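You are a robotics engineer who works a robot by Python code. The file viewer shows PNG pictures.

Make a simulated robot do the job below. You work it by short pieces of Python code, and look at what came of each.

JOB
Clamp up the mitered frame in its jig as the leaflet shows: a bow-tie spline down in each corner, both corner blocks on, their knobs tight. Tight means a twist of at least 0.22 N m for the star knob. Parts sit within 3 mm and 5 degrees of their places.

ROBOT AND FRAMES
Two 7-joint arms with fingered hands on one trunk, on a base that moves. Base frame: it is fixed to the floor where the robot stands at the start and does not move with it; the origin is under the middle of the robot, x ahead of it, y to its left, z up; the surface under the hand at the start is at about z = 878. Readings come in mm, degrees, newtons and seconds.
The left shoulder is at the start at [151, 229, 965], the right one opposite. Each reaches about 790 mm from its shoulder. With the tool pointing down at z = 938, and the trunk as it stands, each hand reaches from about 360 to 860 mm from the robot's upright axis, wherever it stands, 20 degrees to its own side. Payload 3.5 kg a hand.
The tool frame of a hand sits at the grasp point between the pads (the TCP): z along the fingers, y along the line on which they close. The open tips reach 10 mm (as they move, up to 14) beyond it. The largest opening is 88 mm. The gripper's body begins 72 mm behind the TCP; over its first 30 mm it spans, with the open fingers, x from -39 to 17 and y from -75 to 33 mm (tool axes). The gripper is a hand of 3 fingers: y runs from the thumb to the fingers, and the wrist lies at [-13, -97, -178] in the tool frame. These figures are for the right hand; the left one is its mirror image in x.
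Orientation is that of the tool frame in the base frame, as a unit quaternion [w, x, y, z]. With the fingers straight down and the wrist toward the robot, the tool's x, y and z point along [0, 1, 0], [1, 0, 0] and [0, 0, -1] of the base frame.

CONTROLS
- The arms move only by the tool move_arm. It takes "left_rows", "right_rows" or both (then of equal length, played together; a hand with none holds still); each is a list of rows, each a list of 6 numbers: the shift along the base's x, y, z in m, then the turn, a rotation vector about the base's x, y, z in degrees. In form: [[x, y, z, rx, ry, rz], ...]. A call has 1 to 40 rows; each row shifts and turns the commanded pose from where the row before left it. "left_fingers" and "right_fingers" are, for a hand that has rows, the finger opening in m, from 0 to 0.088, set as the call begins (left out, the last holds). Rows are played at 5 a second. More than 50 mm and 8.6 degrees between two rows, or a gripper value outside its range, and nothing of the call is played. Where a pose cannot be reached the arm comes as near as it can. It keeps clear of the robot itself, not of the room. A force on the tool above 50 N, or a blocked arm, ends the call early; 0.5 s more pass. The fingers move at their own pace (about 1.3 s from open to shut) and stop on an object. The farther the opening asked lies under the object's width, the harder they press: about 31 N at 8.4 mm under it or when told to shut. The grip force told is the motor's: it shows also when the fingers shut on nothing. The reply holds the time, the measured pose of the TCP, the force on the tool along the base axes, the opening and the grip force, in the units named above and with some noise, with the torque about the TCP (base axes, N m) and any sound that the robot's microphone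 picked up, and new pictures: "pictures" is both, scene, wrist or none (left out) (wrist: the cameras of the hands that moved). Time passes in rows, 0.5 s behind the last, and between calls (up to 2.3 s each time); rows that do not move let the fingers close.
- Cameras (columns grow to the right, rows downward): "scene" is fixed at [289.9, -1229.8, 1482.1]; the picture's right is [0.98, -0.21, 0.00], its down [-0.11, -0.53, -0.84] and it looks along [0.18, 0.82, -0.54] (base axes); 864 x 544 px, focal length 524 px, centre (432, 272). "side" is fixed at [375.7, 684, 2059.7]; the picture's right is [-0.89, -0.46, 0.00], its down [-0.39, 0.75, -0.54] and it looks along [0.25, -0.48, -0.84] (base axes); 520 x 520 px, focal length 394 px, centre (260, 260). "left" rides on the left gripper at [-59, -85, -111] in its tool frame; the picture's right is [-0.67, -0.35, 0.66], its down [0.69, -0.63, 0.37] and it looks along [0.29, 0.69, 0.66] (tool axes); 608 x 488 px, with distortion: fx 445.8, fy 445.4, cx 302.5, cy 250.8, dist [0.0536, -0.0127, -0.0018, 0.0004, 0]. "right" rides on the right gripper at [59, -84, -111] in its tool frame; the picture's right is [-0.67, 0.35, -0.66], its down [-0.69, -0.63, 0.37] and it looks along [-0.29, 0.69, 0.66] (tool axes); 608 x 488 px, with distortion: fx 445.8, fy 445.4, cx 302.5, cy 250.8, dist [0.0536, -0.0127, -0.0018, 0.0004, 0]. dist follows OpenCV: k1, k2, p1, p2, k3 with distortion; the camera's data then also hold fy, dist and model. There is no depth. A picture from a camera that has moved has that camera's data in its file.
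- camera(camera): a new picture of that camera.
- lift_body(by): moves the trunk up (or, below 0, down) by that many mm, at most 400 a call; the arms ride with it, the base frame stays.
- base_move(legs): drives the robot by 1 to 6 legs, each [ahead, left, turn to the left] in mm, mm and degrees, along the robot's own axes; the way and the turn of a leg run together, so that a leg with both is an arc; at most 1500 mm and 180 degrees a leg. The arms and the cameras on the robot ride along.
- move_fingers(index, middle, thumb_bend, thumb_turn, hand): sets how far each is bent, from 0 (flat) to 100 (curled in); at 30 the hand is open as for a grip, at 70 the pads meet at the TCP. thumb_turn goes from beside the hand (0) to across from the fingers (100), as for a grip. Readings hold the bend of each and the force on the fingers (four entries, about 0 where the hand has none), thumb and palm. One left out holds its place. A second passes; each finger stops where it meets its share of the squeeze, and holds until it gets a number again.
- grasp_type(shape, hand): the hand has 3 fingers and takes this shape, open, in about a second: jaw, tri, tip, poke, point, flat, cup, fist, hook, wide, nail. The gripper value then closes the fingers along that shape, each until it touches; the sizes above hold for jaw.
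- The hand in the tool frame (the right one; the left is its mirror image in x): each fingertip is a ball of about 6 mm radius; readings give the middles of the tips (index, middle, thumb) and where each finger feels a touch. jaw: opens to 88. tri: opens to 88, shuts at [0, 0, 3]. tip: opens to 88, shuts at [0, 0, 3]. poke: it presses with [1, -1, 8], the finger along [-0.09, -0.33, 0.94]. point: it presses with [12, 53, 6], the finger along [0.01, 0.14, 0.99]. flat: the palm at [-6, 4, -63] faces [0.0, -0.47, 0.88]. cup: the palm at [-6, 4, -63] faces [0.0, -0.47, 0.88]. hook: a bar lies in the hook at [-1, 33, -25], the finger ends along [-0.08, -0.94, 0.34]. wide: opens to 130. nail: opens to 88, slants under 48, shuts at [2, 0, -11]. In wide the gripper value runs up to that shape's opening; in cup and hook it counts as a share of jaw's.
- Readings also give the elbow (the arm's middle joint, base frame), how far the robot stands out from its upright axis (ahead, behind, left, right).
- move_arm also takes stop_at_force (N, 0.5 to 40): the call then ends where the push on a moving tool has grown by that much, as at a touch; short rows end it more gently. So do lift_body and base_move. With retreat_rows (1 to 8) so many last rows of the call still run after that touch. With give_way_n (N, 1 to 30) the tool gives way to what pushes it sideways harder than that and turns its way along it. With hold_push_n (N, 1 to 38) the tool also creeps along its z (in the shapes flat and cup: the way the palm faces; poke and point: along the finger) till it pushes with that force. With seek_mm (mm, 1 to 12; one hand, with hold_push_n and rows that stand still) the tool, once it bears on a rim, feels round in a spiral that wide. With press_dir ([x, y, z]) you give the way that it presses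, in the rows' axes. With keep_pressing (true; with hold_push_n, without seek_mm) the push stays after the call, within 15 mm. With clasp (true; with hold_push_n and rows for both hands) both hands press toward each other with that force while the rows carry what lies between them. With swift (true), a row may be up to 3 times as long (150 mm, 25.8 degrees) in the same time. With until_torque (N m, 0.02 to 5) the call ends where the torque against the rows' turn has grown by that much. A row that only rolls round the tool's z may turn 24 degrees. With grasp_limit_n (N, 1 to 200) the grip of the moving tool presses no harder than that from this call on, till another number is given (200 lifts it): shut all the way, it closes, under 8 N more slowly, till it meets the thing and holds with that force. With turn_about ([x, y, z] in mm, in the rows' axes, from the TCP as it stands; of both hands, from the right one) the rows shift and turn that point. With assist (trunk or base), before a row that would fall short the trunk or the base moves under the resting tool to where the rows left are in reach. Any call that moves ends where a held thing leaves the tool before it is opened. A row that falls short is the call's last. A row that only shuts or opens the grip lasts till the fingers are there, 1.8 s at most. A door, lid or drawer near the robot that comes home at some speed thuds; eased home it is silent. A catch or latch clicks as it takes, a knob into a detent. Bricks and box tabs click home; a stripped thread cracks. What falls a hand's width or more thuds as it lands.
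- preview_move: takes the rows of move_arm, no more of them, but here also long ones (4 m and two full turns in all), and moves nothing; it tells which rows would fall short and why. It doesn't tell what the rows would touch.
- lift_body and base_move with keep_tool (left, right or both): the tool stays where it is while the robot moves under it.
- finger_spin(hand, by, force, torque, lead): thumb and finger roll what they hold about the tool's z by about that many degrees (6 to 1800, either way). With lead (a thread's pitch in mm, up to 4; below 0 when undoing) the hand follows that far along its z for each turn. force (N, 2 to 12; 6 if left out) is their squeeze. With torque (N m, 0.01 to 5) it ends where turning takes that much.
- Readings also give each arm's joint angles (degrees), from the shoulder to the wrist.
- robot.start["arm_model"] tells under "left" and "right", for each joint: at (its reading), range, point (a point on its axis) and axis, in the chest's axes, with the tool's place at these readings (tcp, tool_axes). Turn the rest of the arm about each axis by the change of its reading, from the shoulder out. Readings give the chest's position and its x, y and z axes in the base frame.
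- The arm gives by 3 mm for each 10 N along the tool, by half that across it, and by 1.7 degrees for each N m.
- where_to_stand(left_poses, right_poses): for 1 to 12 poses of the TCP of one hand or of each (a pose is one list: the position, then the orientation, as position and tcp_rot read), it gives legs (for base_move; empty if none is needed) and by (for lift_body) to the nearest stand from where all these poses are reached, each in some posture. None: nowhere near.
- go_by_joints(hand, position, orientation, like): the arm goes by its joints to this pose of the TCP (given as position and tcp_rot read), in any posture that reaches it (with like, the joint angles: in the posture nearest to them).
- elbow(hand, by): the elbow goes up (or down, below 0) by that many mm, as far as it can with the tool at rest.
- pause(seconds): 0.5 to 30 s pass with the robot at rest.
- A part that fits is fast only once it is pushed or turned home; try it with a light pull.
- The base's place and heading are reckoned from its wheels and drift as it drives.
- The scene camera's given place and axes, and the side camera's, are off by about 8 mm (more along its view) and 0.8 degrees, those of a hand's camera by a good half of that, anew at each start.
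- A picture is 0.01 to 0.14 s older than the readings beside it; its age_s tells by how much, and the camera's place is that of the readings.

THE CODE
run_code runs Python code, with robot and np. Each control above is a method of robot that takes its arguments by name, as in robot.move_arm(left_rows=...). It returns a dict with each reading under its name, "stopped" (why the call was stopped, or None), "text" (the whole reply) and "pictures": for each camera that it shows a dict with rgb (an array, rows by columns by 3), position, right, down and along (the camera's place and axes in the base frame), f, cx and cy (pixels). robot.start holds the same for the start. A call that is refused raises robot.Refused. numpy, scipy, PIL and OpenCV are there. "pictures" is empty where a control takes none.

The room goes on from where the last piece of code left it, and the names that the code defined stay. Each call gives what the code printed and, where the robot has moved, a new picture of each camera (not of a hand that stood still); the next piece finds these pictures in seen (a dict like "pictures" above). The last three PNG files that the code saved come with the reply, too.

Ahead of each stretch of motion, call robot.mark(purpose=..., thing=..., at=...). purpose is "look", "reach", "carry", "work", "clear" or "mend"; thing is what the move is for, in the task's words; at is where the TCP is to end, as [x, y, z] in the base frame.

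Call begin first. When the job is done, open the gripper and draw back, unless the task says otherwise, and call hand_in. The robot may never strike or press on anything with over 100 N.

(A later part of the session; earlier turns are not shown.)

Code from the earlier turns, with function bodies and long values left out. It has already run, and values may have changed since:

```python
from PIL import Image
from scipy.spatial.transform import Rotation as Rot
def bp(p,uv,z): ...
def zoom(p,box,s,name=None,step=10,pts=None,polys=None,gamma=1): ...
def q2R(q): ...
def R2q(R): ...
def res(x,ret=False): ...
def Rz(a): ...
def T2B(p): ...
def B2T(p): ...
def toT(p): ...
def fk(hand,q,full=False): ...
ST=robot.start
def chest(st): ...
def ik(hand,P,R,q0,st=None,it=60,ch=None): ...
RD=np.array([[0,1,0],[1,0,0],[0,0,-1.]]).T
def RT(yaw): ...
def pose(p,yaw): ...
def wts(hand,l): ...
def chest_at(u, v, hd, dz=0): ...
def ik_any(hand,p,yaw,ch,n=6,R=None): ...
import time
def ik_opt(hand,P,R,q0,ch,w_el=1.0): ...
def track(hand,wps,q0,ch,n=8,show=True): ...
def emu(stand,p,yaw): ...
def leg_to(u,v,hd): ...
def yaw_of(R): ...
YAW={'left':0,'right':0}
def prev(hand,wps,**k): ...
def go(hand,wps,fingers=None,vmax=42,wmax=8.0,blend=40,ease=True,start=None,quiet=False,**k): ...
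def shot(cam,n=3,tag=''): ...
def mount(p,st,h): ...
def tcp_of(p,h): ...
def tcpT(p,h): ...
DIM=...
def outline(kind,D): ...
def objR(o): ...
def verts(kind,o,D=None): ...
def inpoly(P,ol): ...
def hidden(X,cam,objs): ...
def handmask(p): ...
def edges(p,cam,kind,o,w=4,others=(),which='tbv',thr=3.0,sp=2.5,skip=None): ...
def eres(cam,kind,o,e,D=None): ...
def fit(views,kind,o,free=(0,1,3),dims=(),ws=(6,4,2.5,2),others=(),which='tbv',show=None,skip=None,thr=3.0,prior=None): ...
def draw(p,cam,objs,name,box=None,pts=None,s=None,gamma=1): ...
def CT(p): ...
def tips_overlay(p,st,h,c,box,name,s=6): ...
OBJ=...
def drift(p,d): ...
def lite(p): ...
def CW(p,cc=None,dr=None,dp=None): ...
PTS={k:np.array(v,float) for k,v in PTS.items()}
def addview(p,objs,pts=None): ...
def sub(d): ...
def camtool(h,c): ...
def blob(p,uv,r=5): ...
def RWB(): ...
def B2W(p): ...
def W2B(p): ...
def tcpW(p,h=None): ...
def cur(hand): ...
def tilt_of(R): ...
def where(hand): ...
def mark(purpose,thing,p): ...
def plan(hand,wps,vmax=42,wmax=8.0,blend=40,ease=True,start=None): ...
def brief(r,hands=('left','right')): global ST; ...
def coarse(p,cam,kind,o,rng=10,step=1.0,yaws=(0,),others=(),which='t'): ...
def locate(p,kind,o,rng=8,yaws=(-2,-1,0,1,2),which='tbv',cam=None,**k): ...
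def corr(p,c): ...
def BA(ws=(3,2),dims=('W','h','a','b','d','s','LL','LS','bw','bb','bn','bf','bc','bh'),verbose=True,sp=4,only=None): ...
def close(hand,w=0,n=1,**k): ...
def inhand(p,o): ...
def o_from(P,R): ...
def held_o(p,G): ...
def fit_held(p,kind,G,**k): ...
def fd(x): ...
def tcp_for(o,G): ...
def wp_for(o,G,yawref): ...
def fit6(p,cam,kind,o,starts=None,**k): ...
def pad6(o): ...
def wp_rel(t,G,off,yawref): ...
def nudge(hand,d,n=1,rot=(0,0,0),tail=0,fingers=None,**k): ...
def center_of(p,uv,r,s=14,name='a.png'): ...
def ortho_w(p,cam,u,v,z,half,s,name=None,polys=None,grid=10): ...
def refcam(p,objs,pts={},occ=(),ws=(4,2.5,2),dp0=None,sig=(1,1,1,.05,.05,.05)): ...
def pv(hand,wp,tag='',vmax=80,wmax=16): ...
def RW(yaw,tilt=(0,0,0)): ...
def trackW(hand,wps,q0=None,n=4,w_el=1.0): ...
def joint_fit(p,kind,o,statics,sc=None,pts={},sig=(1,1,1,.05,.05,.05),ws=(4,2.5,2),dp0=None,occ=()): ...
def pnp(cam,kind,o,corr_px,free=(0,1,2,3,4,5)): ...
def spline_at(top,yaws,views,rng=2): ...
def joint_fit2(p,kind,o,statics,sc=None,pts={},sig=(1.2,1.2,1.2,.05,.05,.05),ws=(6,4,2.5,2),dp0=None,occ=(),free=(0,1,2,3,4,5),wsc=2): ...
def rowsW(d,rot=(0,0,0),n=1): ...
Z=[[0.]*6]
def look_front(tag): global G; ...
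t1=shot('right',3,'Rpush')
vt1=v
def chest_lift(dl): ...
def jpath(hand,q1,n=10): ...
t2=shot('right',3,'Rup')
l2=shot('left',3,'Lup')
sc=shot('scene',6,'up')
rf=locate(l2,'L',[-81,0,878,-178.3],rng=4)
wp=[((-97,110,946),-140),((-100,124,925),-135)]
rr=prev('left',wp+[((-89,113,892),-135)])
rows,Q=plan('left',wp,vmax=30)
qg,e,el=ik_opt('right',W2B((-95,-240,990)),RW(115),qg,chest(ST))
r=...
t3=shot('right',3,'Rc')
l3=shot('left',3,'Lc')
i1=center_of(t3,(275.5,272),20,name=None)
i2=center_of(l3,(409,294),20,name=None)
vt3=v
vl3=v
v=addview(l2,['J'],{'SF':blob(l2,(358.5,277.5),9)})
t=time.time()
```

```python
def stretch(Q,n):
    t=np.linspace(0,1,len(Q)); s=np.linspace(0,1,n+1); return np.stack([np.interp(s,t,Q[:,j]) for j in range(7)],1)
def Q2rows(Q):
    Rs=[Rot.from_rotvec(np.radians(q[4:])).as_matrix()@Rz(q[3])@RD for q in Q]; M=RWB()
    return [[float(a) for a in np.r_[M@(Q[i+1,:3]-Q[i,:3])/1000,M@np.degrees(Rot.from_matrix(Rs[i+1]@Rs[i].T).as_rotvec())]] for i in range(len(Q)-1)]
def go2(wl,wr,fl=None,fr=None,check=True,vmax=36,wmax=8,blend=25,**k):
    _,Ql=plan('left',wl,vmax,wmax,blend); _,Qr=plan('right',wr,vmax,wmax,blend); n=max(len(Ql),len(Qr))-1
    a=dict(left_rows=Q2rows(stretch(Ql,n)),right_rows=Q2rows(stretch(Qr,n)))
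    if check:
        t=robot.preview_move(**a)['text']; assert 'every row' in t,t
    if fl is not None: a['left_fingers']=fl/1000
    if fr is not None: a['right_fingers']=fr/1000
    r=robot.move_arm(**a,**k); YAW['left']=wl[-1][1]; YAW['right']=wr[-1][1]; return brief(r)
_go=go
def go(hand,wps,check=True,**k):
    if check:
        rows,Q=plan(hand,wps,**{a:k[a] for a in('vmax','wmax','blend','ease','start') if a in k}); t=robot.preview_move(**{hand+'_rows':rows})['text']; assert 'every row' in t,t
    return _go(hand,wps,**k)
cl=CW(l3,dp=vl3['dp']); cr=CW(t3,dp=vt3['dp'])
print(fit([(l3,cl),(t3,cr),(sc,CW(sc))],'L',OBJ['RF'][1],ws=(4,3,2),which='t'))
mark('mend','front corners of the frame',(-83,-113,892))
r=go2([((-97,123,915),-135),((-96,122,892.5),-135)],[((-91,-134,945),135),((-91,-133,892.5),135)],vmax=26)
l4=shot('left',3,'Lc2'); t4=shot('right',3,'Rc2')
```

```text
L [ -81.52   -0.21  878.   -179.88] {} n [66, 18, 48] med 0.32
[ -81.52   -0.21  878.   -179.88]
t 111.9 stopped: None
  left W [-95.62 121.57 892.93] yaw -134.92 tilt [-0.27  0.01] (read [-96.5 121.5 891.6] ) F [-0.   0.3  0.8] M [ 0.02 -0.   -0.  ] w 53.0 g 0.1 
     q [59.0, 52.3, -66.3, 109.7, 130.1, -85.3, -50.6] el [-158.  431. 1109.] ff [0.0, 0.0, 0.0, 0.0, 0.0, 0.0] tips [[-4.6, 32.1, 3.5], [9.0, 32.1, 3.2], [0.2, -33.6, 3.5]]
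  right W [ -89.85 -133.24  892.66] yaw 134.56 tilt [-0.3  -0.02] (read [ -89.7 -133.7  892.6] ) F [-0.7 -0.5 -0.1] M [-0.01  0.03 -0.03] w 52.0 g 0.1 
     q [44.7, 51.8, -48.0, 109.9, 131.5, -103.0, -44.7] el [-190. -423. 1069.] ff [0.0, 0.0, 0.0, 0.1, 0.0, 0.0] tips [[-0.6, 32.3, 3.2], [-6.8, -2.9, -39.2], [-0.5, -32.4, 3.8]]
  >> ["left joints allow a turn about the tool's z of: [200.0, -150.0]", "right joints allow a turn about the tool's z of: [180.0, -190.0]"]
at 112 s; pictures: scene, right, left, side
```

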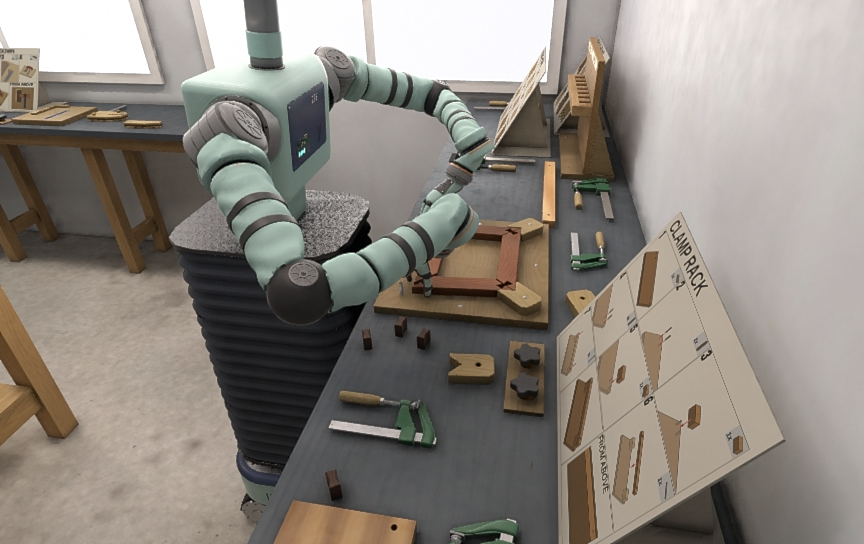

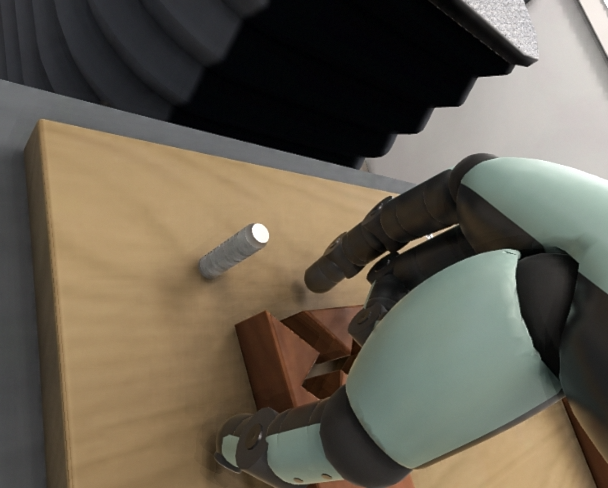

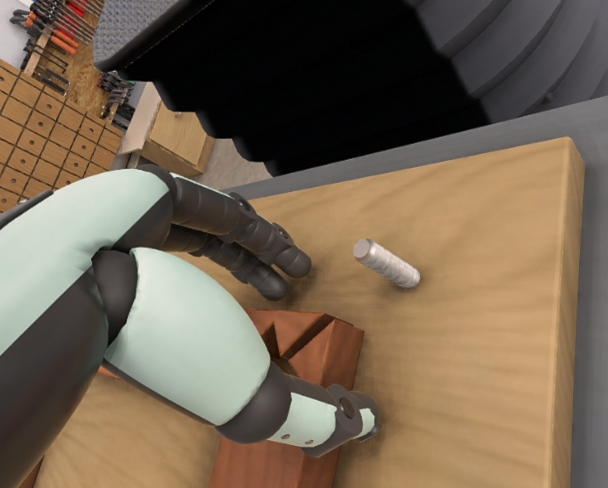

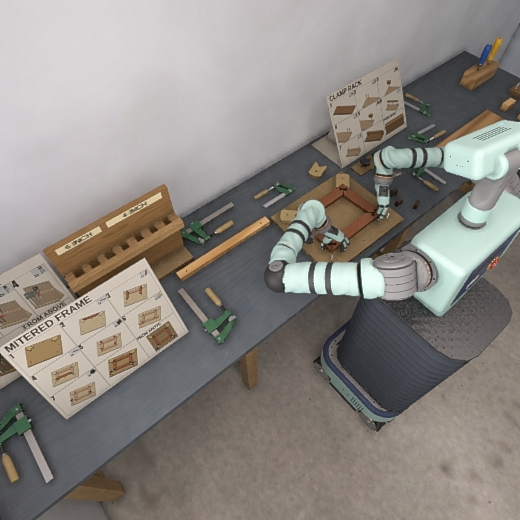

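```python
r=go2([((-93,115,892.5),-135),((-90.5,114.3,892.5),-135)],[((-88,-115,892.5),135),((-84.5,-114.0,892.5),135)],vmax=4,blend=2,stop_at_force=4)
def corner_view(h,tag,u,v,name,half=28,s=16,gamma=.7):
    p=shot(h,3,tag); im=ortho_w(p,CW(p),u,v,895.6,half,s,None,grid=10); im=(255*(im/255.)**gamma).astype(np.uint8)
    if name: Image.fromarray(im).save(name)
    return p,im
l5,i1=corner_view('left','Lc3',-88,118,None,half=30,s=12); t5,i2=corner_view('right','Rc3',-88,-118,None,half=30,s=12)
Image.fromarray(np.hstack([i1,i2])).save('a.png')
```

```text
t 113.7 stopped: None
  left W [-90.32 113.97 891.57] yaw -134.90 tilt [-0.14 -0.01] (read [-91.7 114.7 892. ] ) F [-0.4 -0.7  1. ] M [0.01 0.02 0.  ] w 53.0 g 0.2 
     q [59.8, 50.7, -66.6, 108.2, 130.2, -85.6, -50.2] el [-152.  426. 1109.] ff [0.0, 0.1, 0.1, 0.1, 0.3, 0.0] tips [[-4.6, 32.1, 3.5], [9.0, 32.1, 3.2], [0.2, -33.6, 3.5]]
  right W [ -84.95 -113.65  891.76] yaw 135.08 tilt [0.27 0.25] (read [ -84.  -115.4  892.7] ) F [-0.2 -0.3  0.4] M [ 0.01  0.05 -0.04] w 52.1 g 0.0 
     q [46.8, 48.8, -49.2, 107.9, 131.1, -102.9, -43.9] el [-179. -408. 1064.] ff [0.1, 0.0, 0.0, 0.1, 0.2, 0.1] tips [[-0.6, 32.3, 3.2], [-6.8, -2.9, -39.2], [-0.5, -32.4, 3.8]]
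  >> ["left joints allow a turn about the tool's z of: [200.0, -180.0]", "right joints allow a turn about the tool's z of: [180.0, -190.0]"]
at 114 s; pictures: scene, right, left, side, a.png
```

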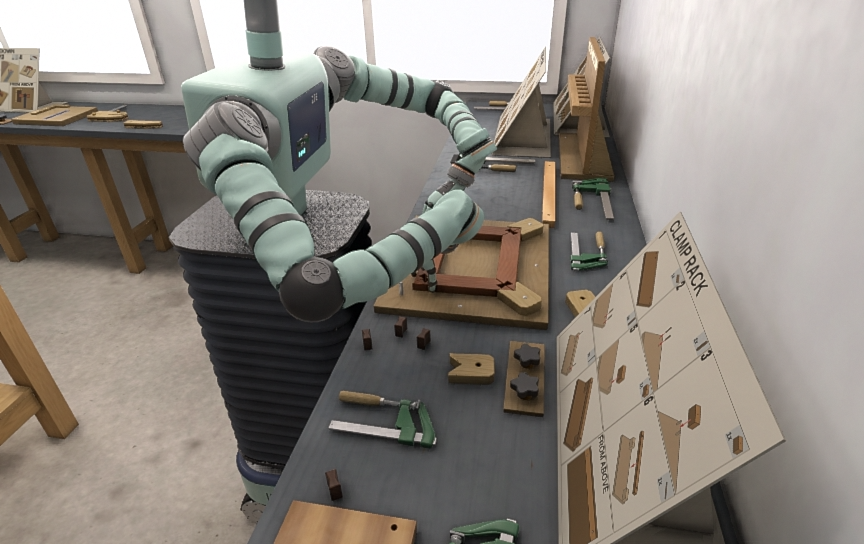

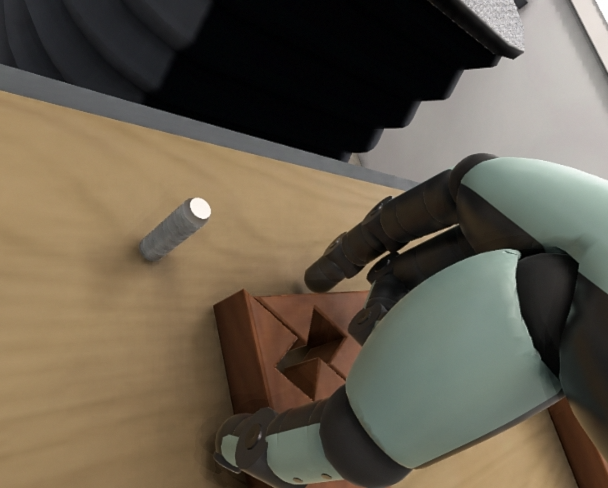

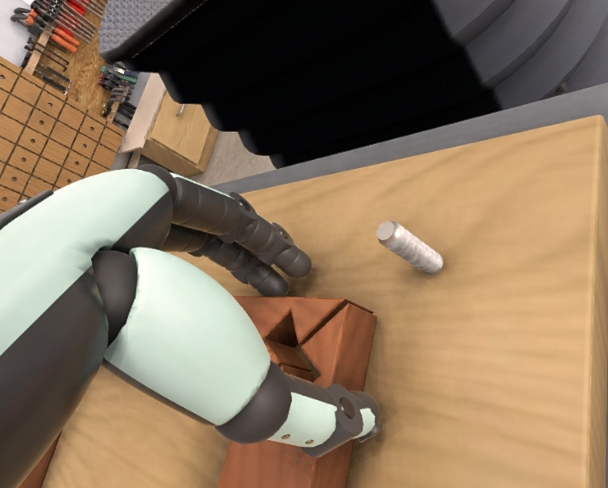

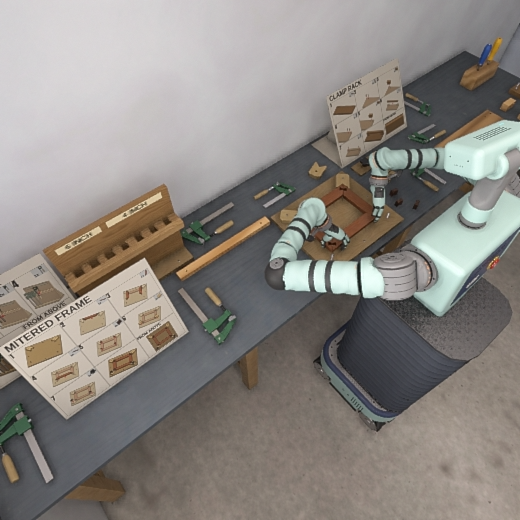

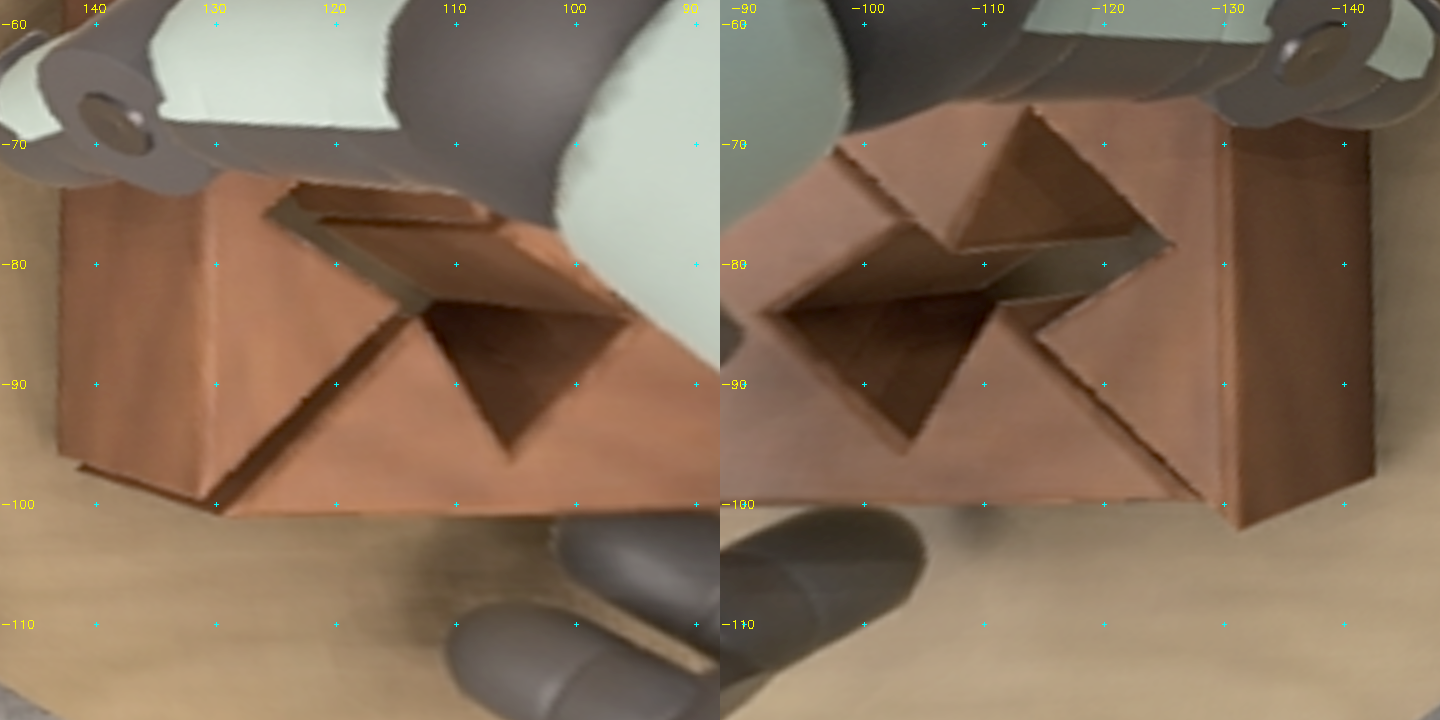

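```python
def two(dl,dr,n=4,**k):
    return brief(robot.move_arm(left_rows=rowsW(dl,n=n)+Z,right_rows=rowsW(dr,n=n)+Z,**k))
def both_corners(tag):
    pl,i1=corner_view('left',tag,-88,118,None,half=30,s=12); pr,i2=corner_view('right',tag,-88,-118,None,half=30,s=12)
    Image.fromarray(np.hstack([i1,i2])).save('a.png'); return pl,pr
r=two((2.3,-.6,0),(3.8,1.6,0),stop_at_force=4)
l6,t6=both_corners('c4'); sc=shot('scene',6,'c4'); zoom(sc,(470,215,550,305),10,'b.png',step=10)
```

```text
t 115.2 stopped: None
  left W [-87.93 114.54 891.65] yaw -134.90 tilt [-0.12  0.05] (read [-88.1 114.6 892.8] ) F [ 0.4 -0.5 -0.4] M [-0.01 -0.03  0.04] w 53.0 g 0.0 
     q [59.9, 50.4, -66.5, 107.5, 130.4, -85.8, -50.5] el [-150.  424. 1107.] ff [0.1, 0.4, 0.0, 0.1, 0.3, 0.0] tips [[-4.6, 32.1, 3.5], [9.0, 32.1, 3.2], [0.2, -33.6, 3.5]]
  right W [ -81.37 -111.37  892.2 ] yaw 135.14 tilt [0.33 0.05] (read [ -80.5 -113.8  894.4] ) F [-1.1 -1.1 -0.4] M [-0.01 -0.01  0.02] w 54.4 g 0.1 
     q [47.3, 48.3, -49.4, 107.0, 131.3, -103.1, -44.0] el [-174. -407. 1063.] ff [0.8, 0.0, 0.0, 0.0, 0.3, 0.0] tips [[0.1, 32.7, 2.8], [-6.8, -2.9, -39.2], [-0.2, -33.6, 3.7]]
  >> ["left joints allow a turn about the tool's z of: [200.0, -180.0]", "right joints allow a turn about the tool's z of: [180.0, -190.0]"]
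at 115 s; pictures: scene, right, side, a.png, b.png
```

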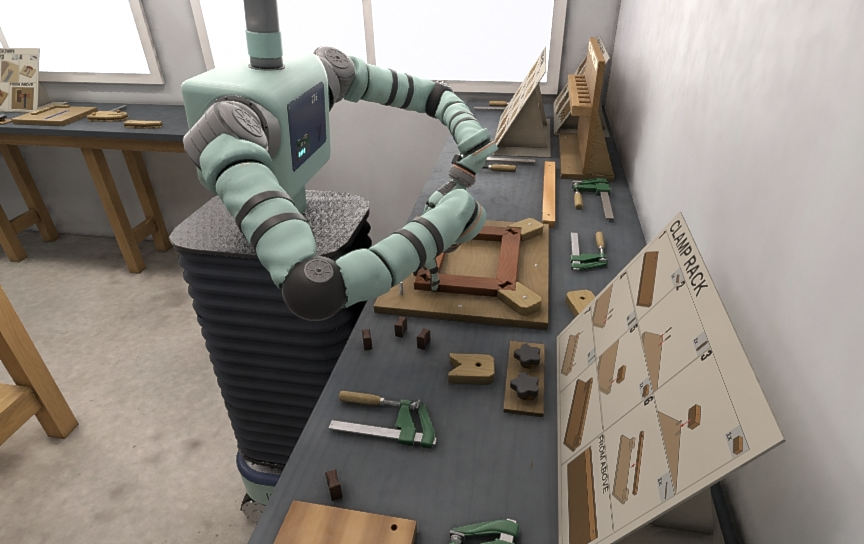

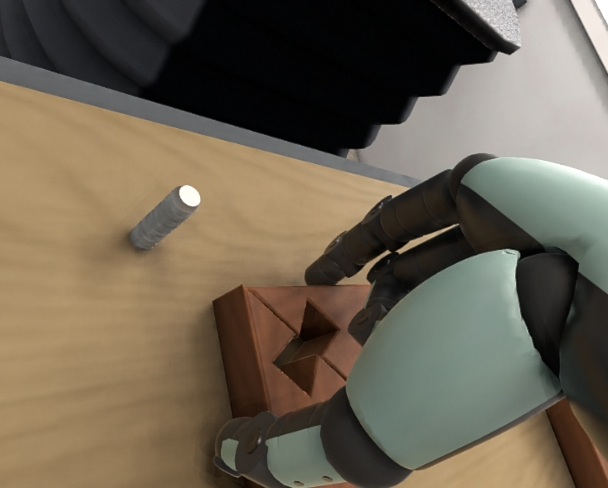

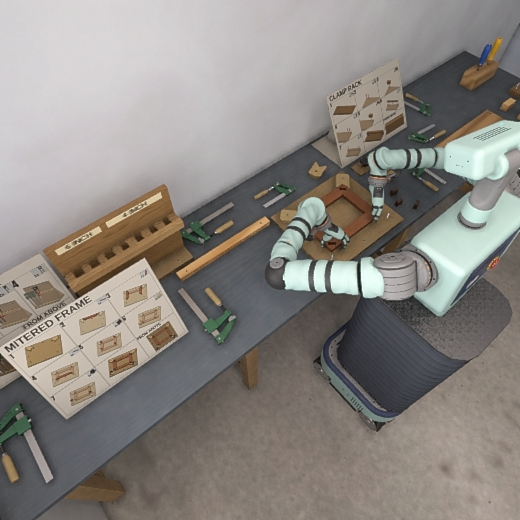

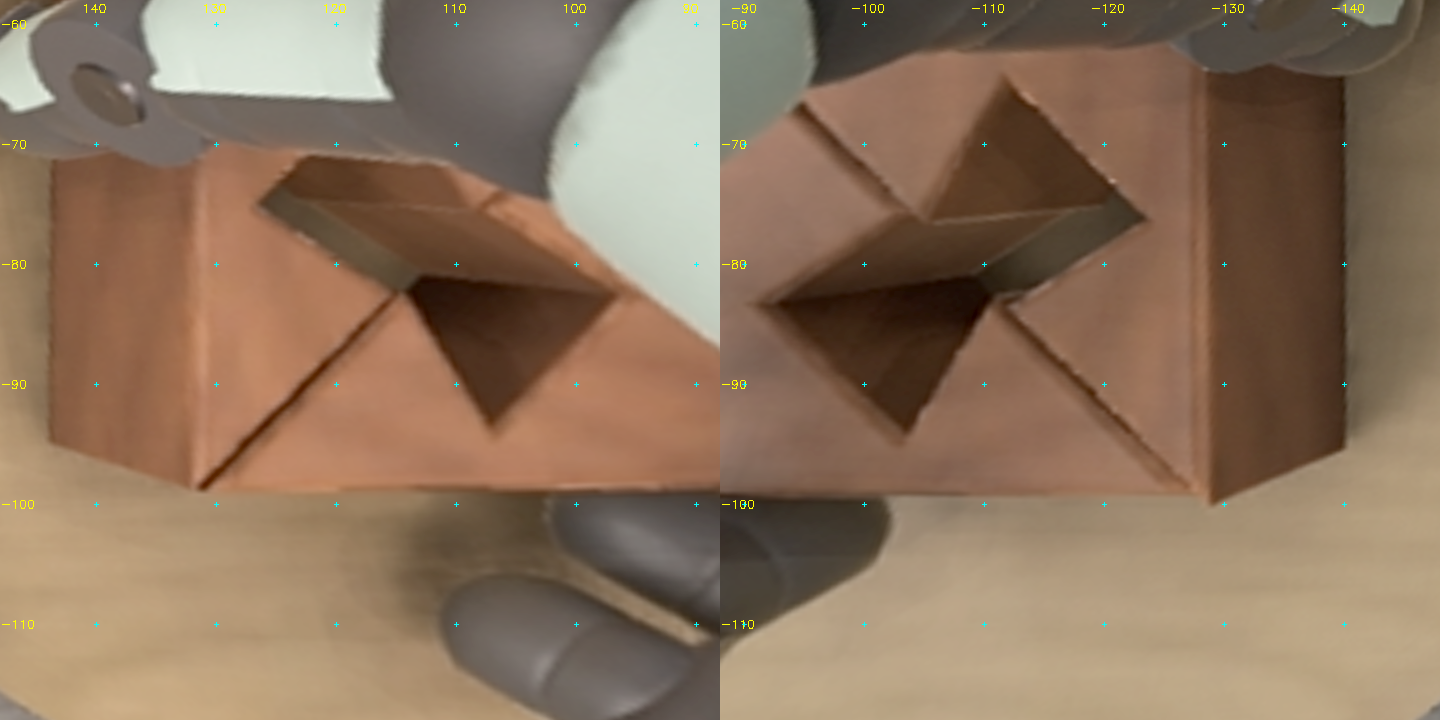

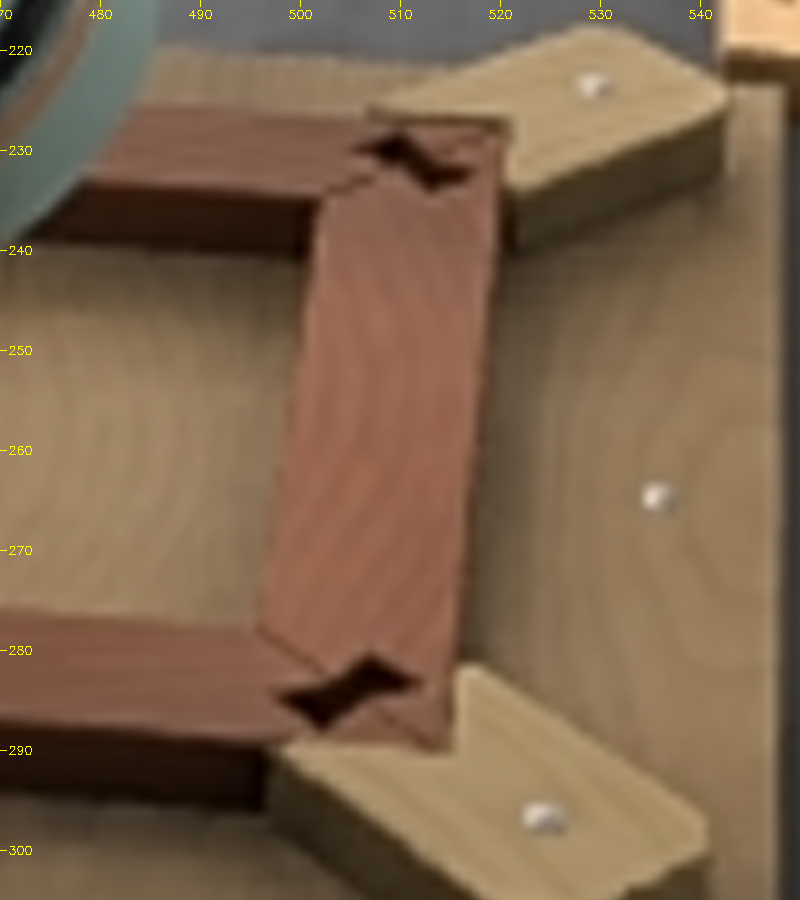

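```python
r=two((0.2,-1.1,0),(-1.0,0.1,0),n=3,stop_at_force=4)
l7,t7=both_corners('c5')
```

```text
t 116.5 stopped: None
  left W [-87.83 111.71 892.47] yaw -134.93 tilt [-0.23  0.1 ] (read [-89.2 111.7 891.4] ) F [-0.6  0.7 -0.6] M [ 0.   -0.01 -0.02] w 53.0 g 0.2 
     q [60.1, 50.1, -66.6, 107.3, 130.4, -85.8, -50.4] el [-150.  426. 1108.] ff [0.1, 0.6, 0.0, 0.1, 0.8, 0.1] tips [[-4.6, 32.1, 3.5], [10.5, 32.3, 3.2], [0.2, -33.6, 3.5]]
  right W [ -81.84 -112.11  892.82] yaw 135.04 tilt [0.33 0.11] (read [ -82.2 -114.2  893.4] ) F [-1.7 -1.1  0.6] M [-0.   -0.02 -0.  ] w 49.7 g 0.2 
     q [47.1, 48.4, -49.4, 107.3, 131.1, -102.9, -43.9] el [-177. -405. 1062.] ff [0.2, 0.0, 0.0, 0.1, 0.8, 0.0] tips [[-0.4, 30.8, 3.2], [-6.8, -2.9, -39.2], [-0.4, -32.8, 1.8]]
  >> ["left joints allow a turn about the tool's z of: [200.0, -180.0]", "right joints allow a turn about the tool's z of: [180.0, -190.0]"]
at 117 s; pictures: scene, right, side, a.png
```

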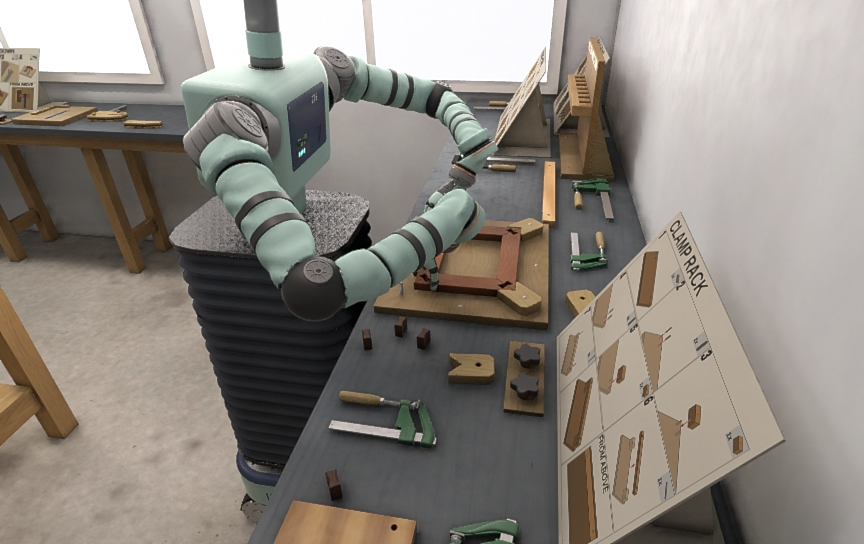

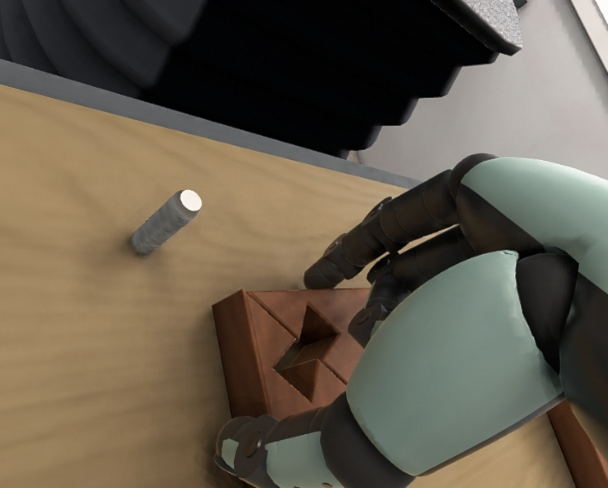

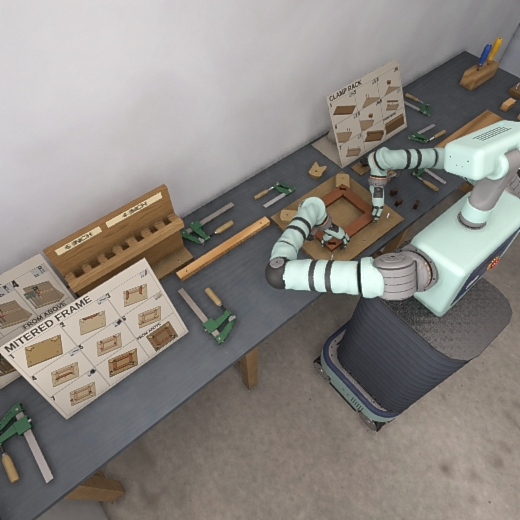

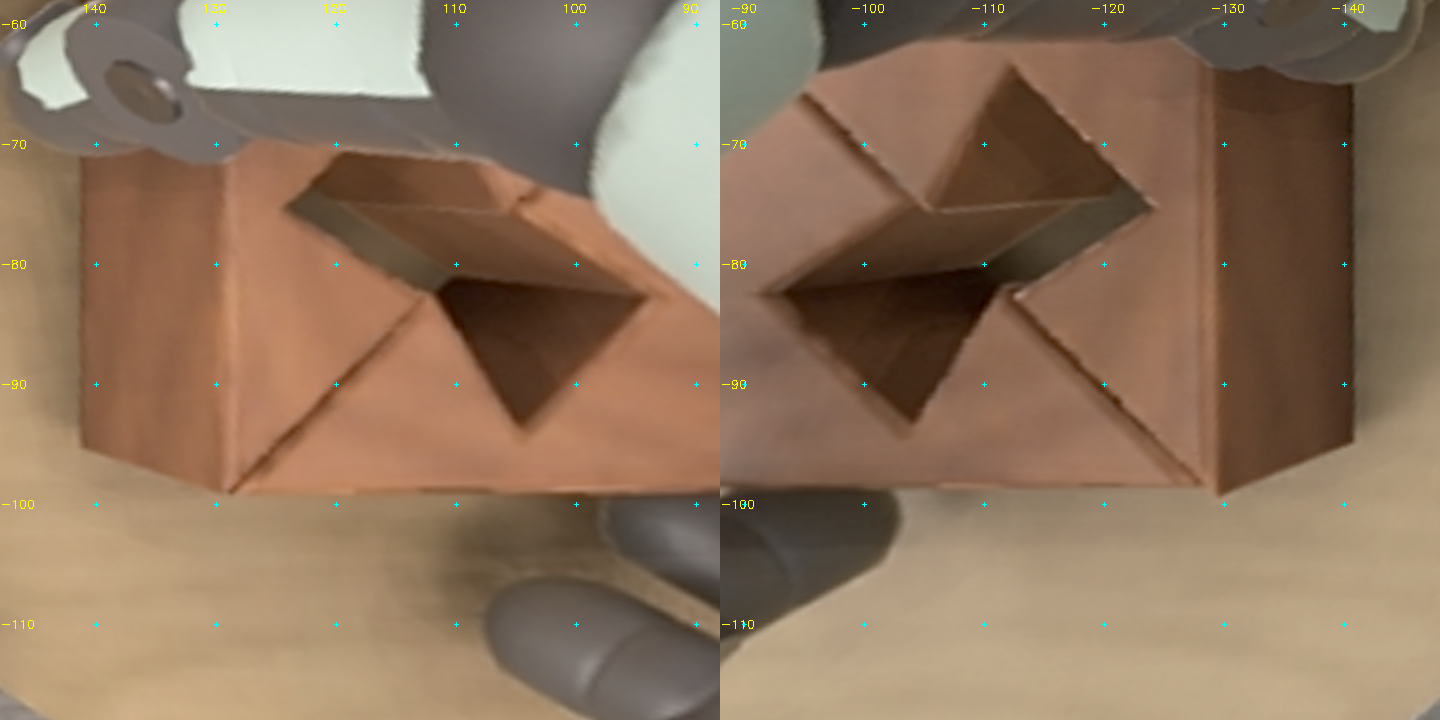

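```python
r=brief(robot.move_arm(right_rows=rowsW((-0.55,0.55,0),(0,0,1.4),3)+Z*2),('right',))
l8,t8=both_corners('c6')
```

```text
t 117.7 stopped: None
  right W [ -81.79 -112.9   892.73] yaw 136.18 tilt [0.35 0.32] (read [ -82.3 -114.4  893.2] ) F [-0.7 -1.2 -0.6] M [ 0.01 -0.02 -0.02] w 53.0 g 0.2 
     q [47.5, 48.2, -49.7, 106.9, 131.8, -103.7, -44.5] el [-175. -403. 1062.] ff [0.1, 0.1, 0.0, 0.1, 1.2, 0.1] tips [[0.1, 31.3, 3.4], [-6.8, -2.9, -39.2], [0.3, -32.4, 3.4]]
  >> ["right joints allow a turn about the tool's z of: [180.0, -190.0]"]
at 118 s; pictures: scene, side, a.png
```

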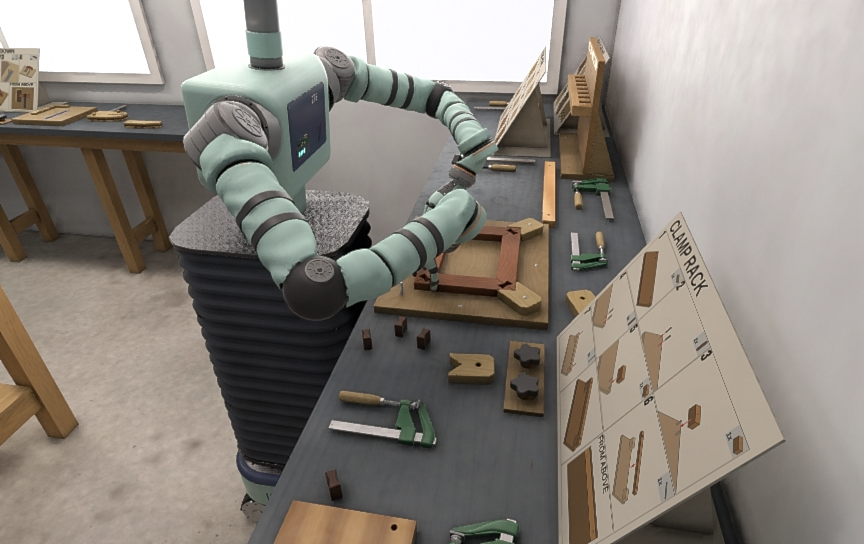

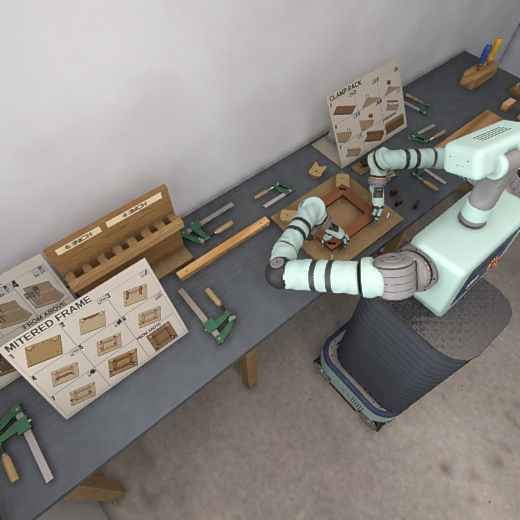

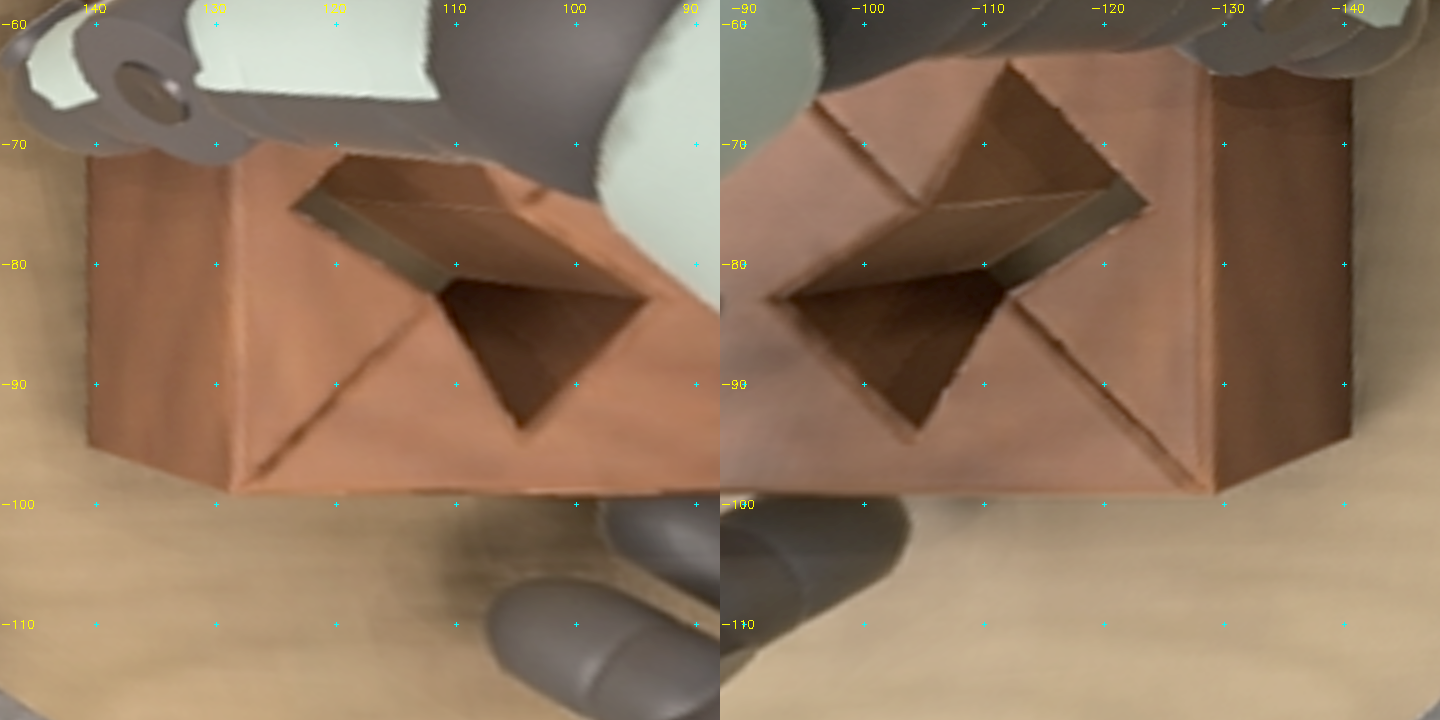

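```python
print(DIM); print(OBJ); print(PTS)
s1=shot('scene',5,'s118'); s2=shot('side',5,'d118')
zoom(s1,(250,150,650,544),2.5,'a.png',step=20)
zoom(s2,(100,100,420,420),3,'b.png',step=20)
```

```text
{'W': 39.83489814879251, 'h': 17.64393528794868, 'a': 4.945596694794613, 'b': 8.004726400110723, 'd': 13.282337637090805, 's': 28.039783257369052, 'LL': 260.01160161160027, 'LS': 200.11042079878902, 'bw': 25.99923671943642, 'bb': 25.934096432905722, 'bn': 27.650422782068627, 'bf': 48.11376317485235, 'bc': 7.946743062600396, 'bh': 19.79326329061476, 'sl': 13.0, 'sb': 7.5, 'sa': 4.4, 'sh': 27.0}
{'J': ('J', array([  0.,   0., 860.,   0.])), 'FL': ('B', array([ 120.13,  149.93,  878.  , -134.99])), 'FR': ('B', array([ 119.92, -150.01,  878.  ,  135.13])), 'L2': ('L', array([-83.67, 803.93, 860.  ,   0.14])), 'L1': ('L', array([ -18.79,  440.57,  860.  , -101.9 ])), 'S2': ('S', array([-31.51, 330.72, 860.  , -94.34])), 'S1': ('S', array([-43.8 , 232.71, 860.  , -91.36])), 'B1': ('B', array([  52.35, -327.51,  860.  , -173.65])), 'B2': ('B', array([ 229.49, -109.38,  860.  ,  -69.27])), 'L2b': ('L', array([-68.14, 888.4 , 860.  ,  -0.44])), 'RB': ('L', array([ 80.5,   0. , 878. ,   0. ])), 'RR': ('S', array([  -3.3 , -117.15,  878.  ,  -85.44])), 'RL': ('S', array([  1.79, 112.88, 878.  ,  88.76])), 'P1': ('P', array([ -98.86, -247.13,  860.  ,   -6.59])), 'P2': ('P', array([ -50.73, -273.08,  860.  ,  -12.85])), 'RF': ('L', array([ -79.91,   -0.24,  878.  , -179.3 ]))}
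{'BL': array([120.17, 149.89, 898.69]), 'BR': array([ 119.94, -150.  ,  898.73]), 'SL': array([  0.17, 169.95, 878.83]), 'SR': array([   0.13, -170.17,  878.59]), 'SB': array([140.23,  -0.02, 878.71]), 'SF': array([-140.17,    0.64,  878.64]), 'stL': array([-119.99,  149.77,  907.57]), 'stR': array([-120.11, -149.96,  907.84]), 'bat': array([164.59, 242.38, 880.33]), 'bat2': array([165.56, 578.03, 880.9 ]), 'cFR': array([-164.6, -194.6,  877.6])}
at 118 s; pictures: a.png, b.png
```

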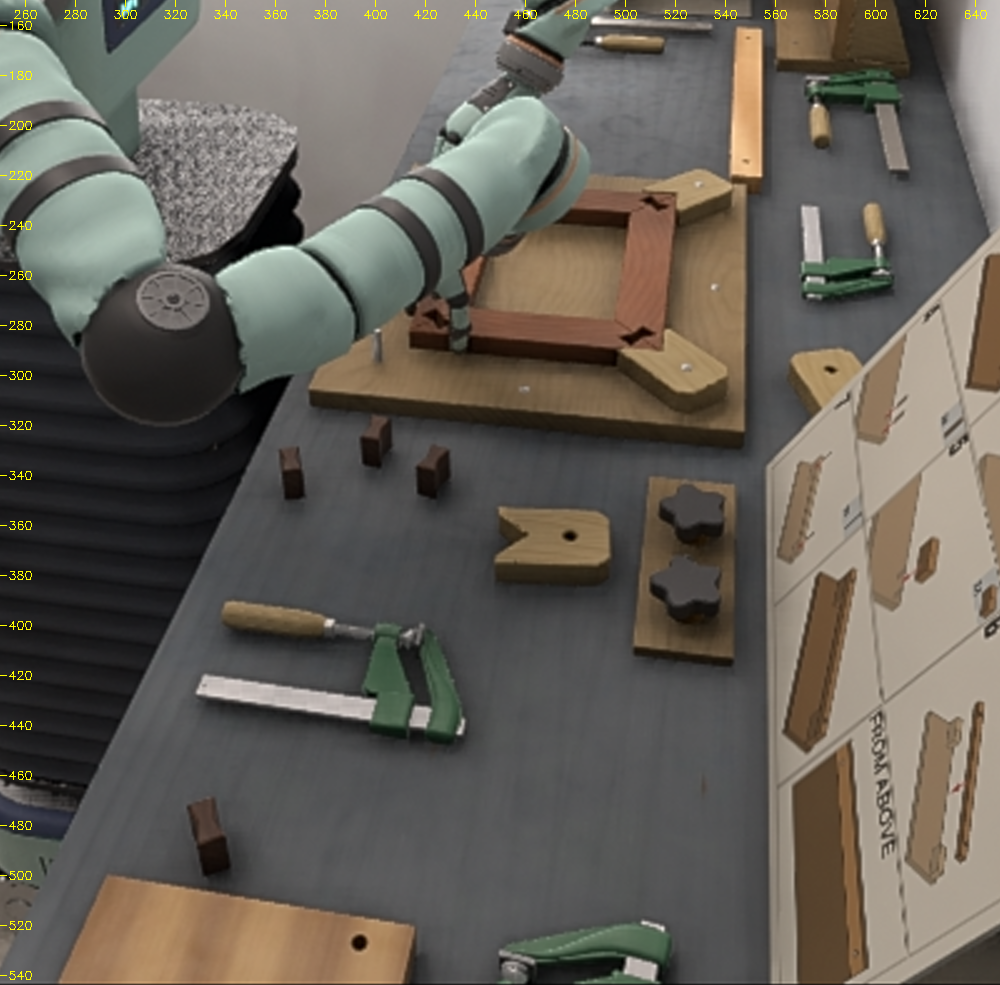

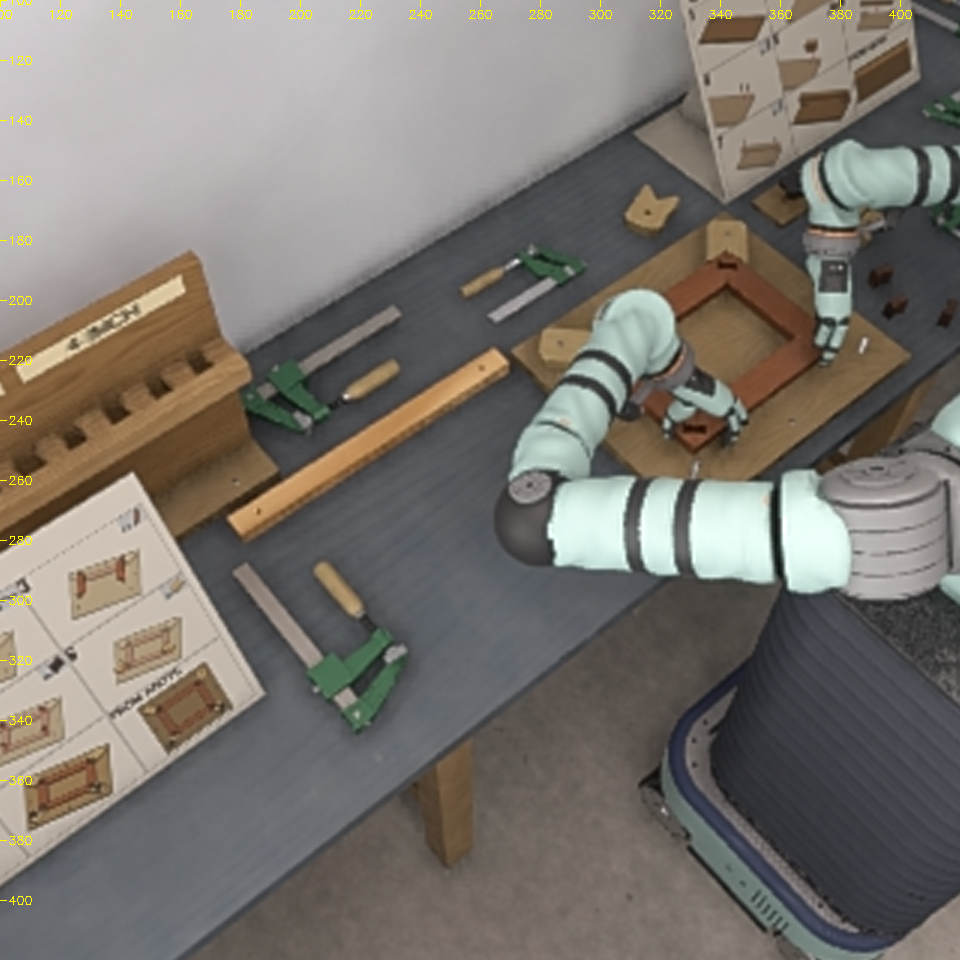

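```python
pl=shot('left',2,'l118'); pr=shot('right',2,'r118')
Image.fromarray(np.hstack([pl['rgb'],pr['rgb']])).save('a.png')
cs=CW(s1)
for nm,uv in [('P3',(366.5,332)),('P4',(331,477))]:
    print(nm,bp(cs,uv,887))
print(outline('P',DIM))
P3=locate(s1,'P',np.r_[bp(cs,(366.5,332),887)[:2],860,18],rng=6,yaws=tuple(range(-15,16,3)),cam=cs,show='b.png')
P4=locate(s1,'P',np.r_[bp(cs,(331,477),887)[:2],860,28],rng=6,yaws=tuple(range(-15,16,3)),cam=cs,show='c.png')
for n in ['P1','P2']: locate(s1,'P',OBJ[n][1],rng=4,yaws=tuple(range(-9,10,3)),cam=cs)
```

```text
P3 [-150.46 -284.64  887.  ]
P4 [-111.  -577.2  887. ]
(array([[  4.4,   0. ],
       [  7.5,  13. ],
       [ -7.5,  13. ],
       [ -4.4,   0. ],
       [ -7.5, -13. ],
       [  7.5, -13. ]]), 27.0)
P [-150.44 -287.89  860.     21.93] {} n [17] med 0.17
P [-108.83 -578.34  860.     31.82] {} n [26] med 0.21
P [ -99.39 -243.43  860.     -5.46] {} n [17] med 0.23
P [ -51.33 -270.22  860.    -11.41] {} n [20] med 0.21
at 118 s; pictures: a.png, b.png, c.png
```

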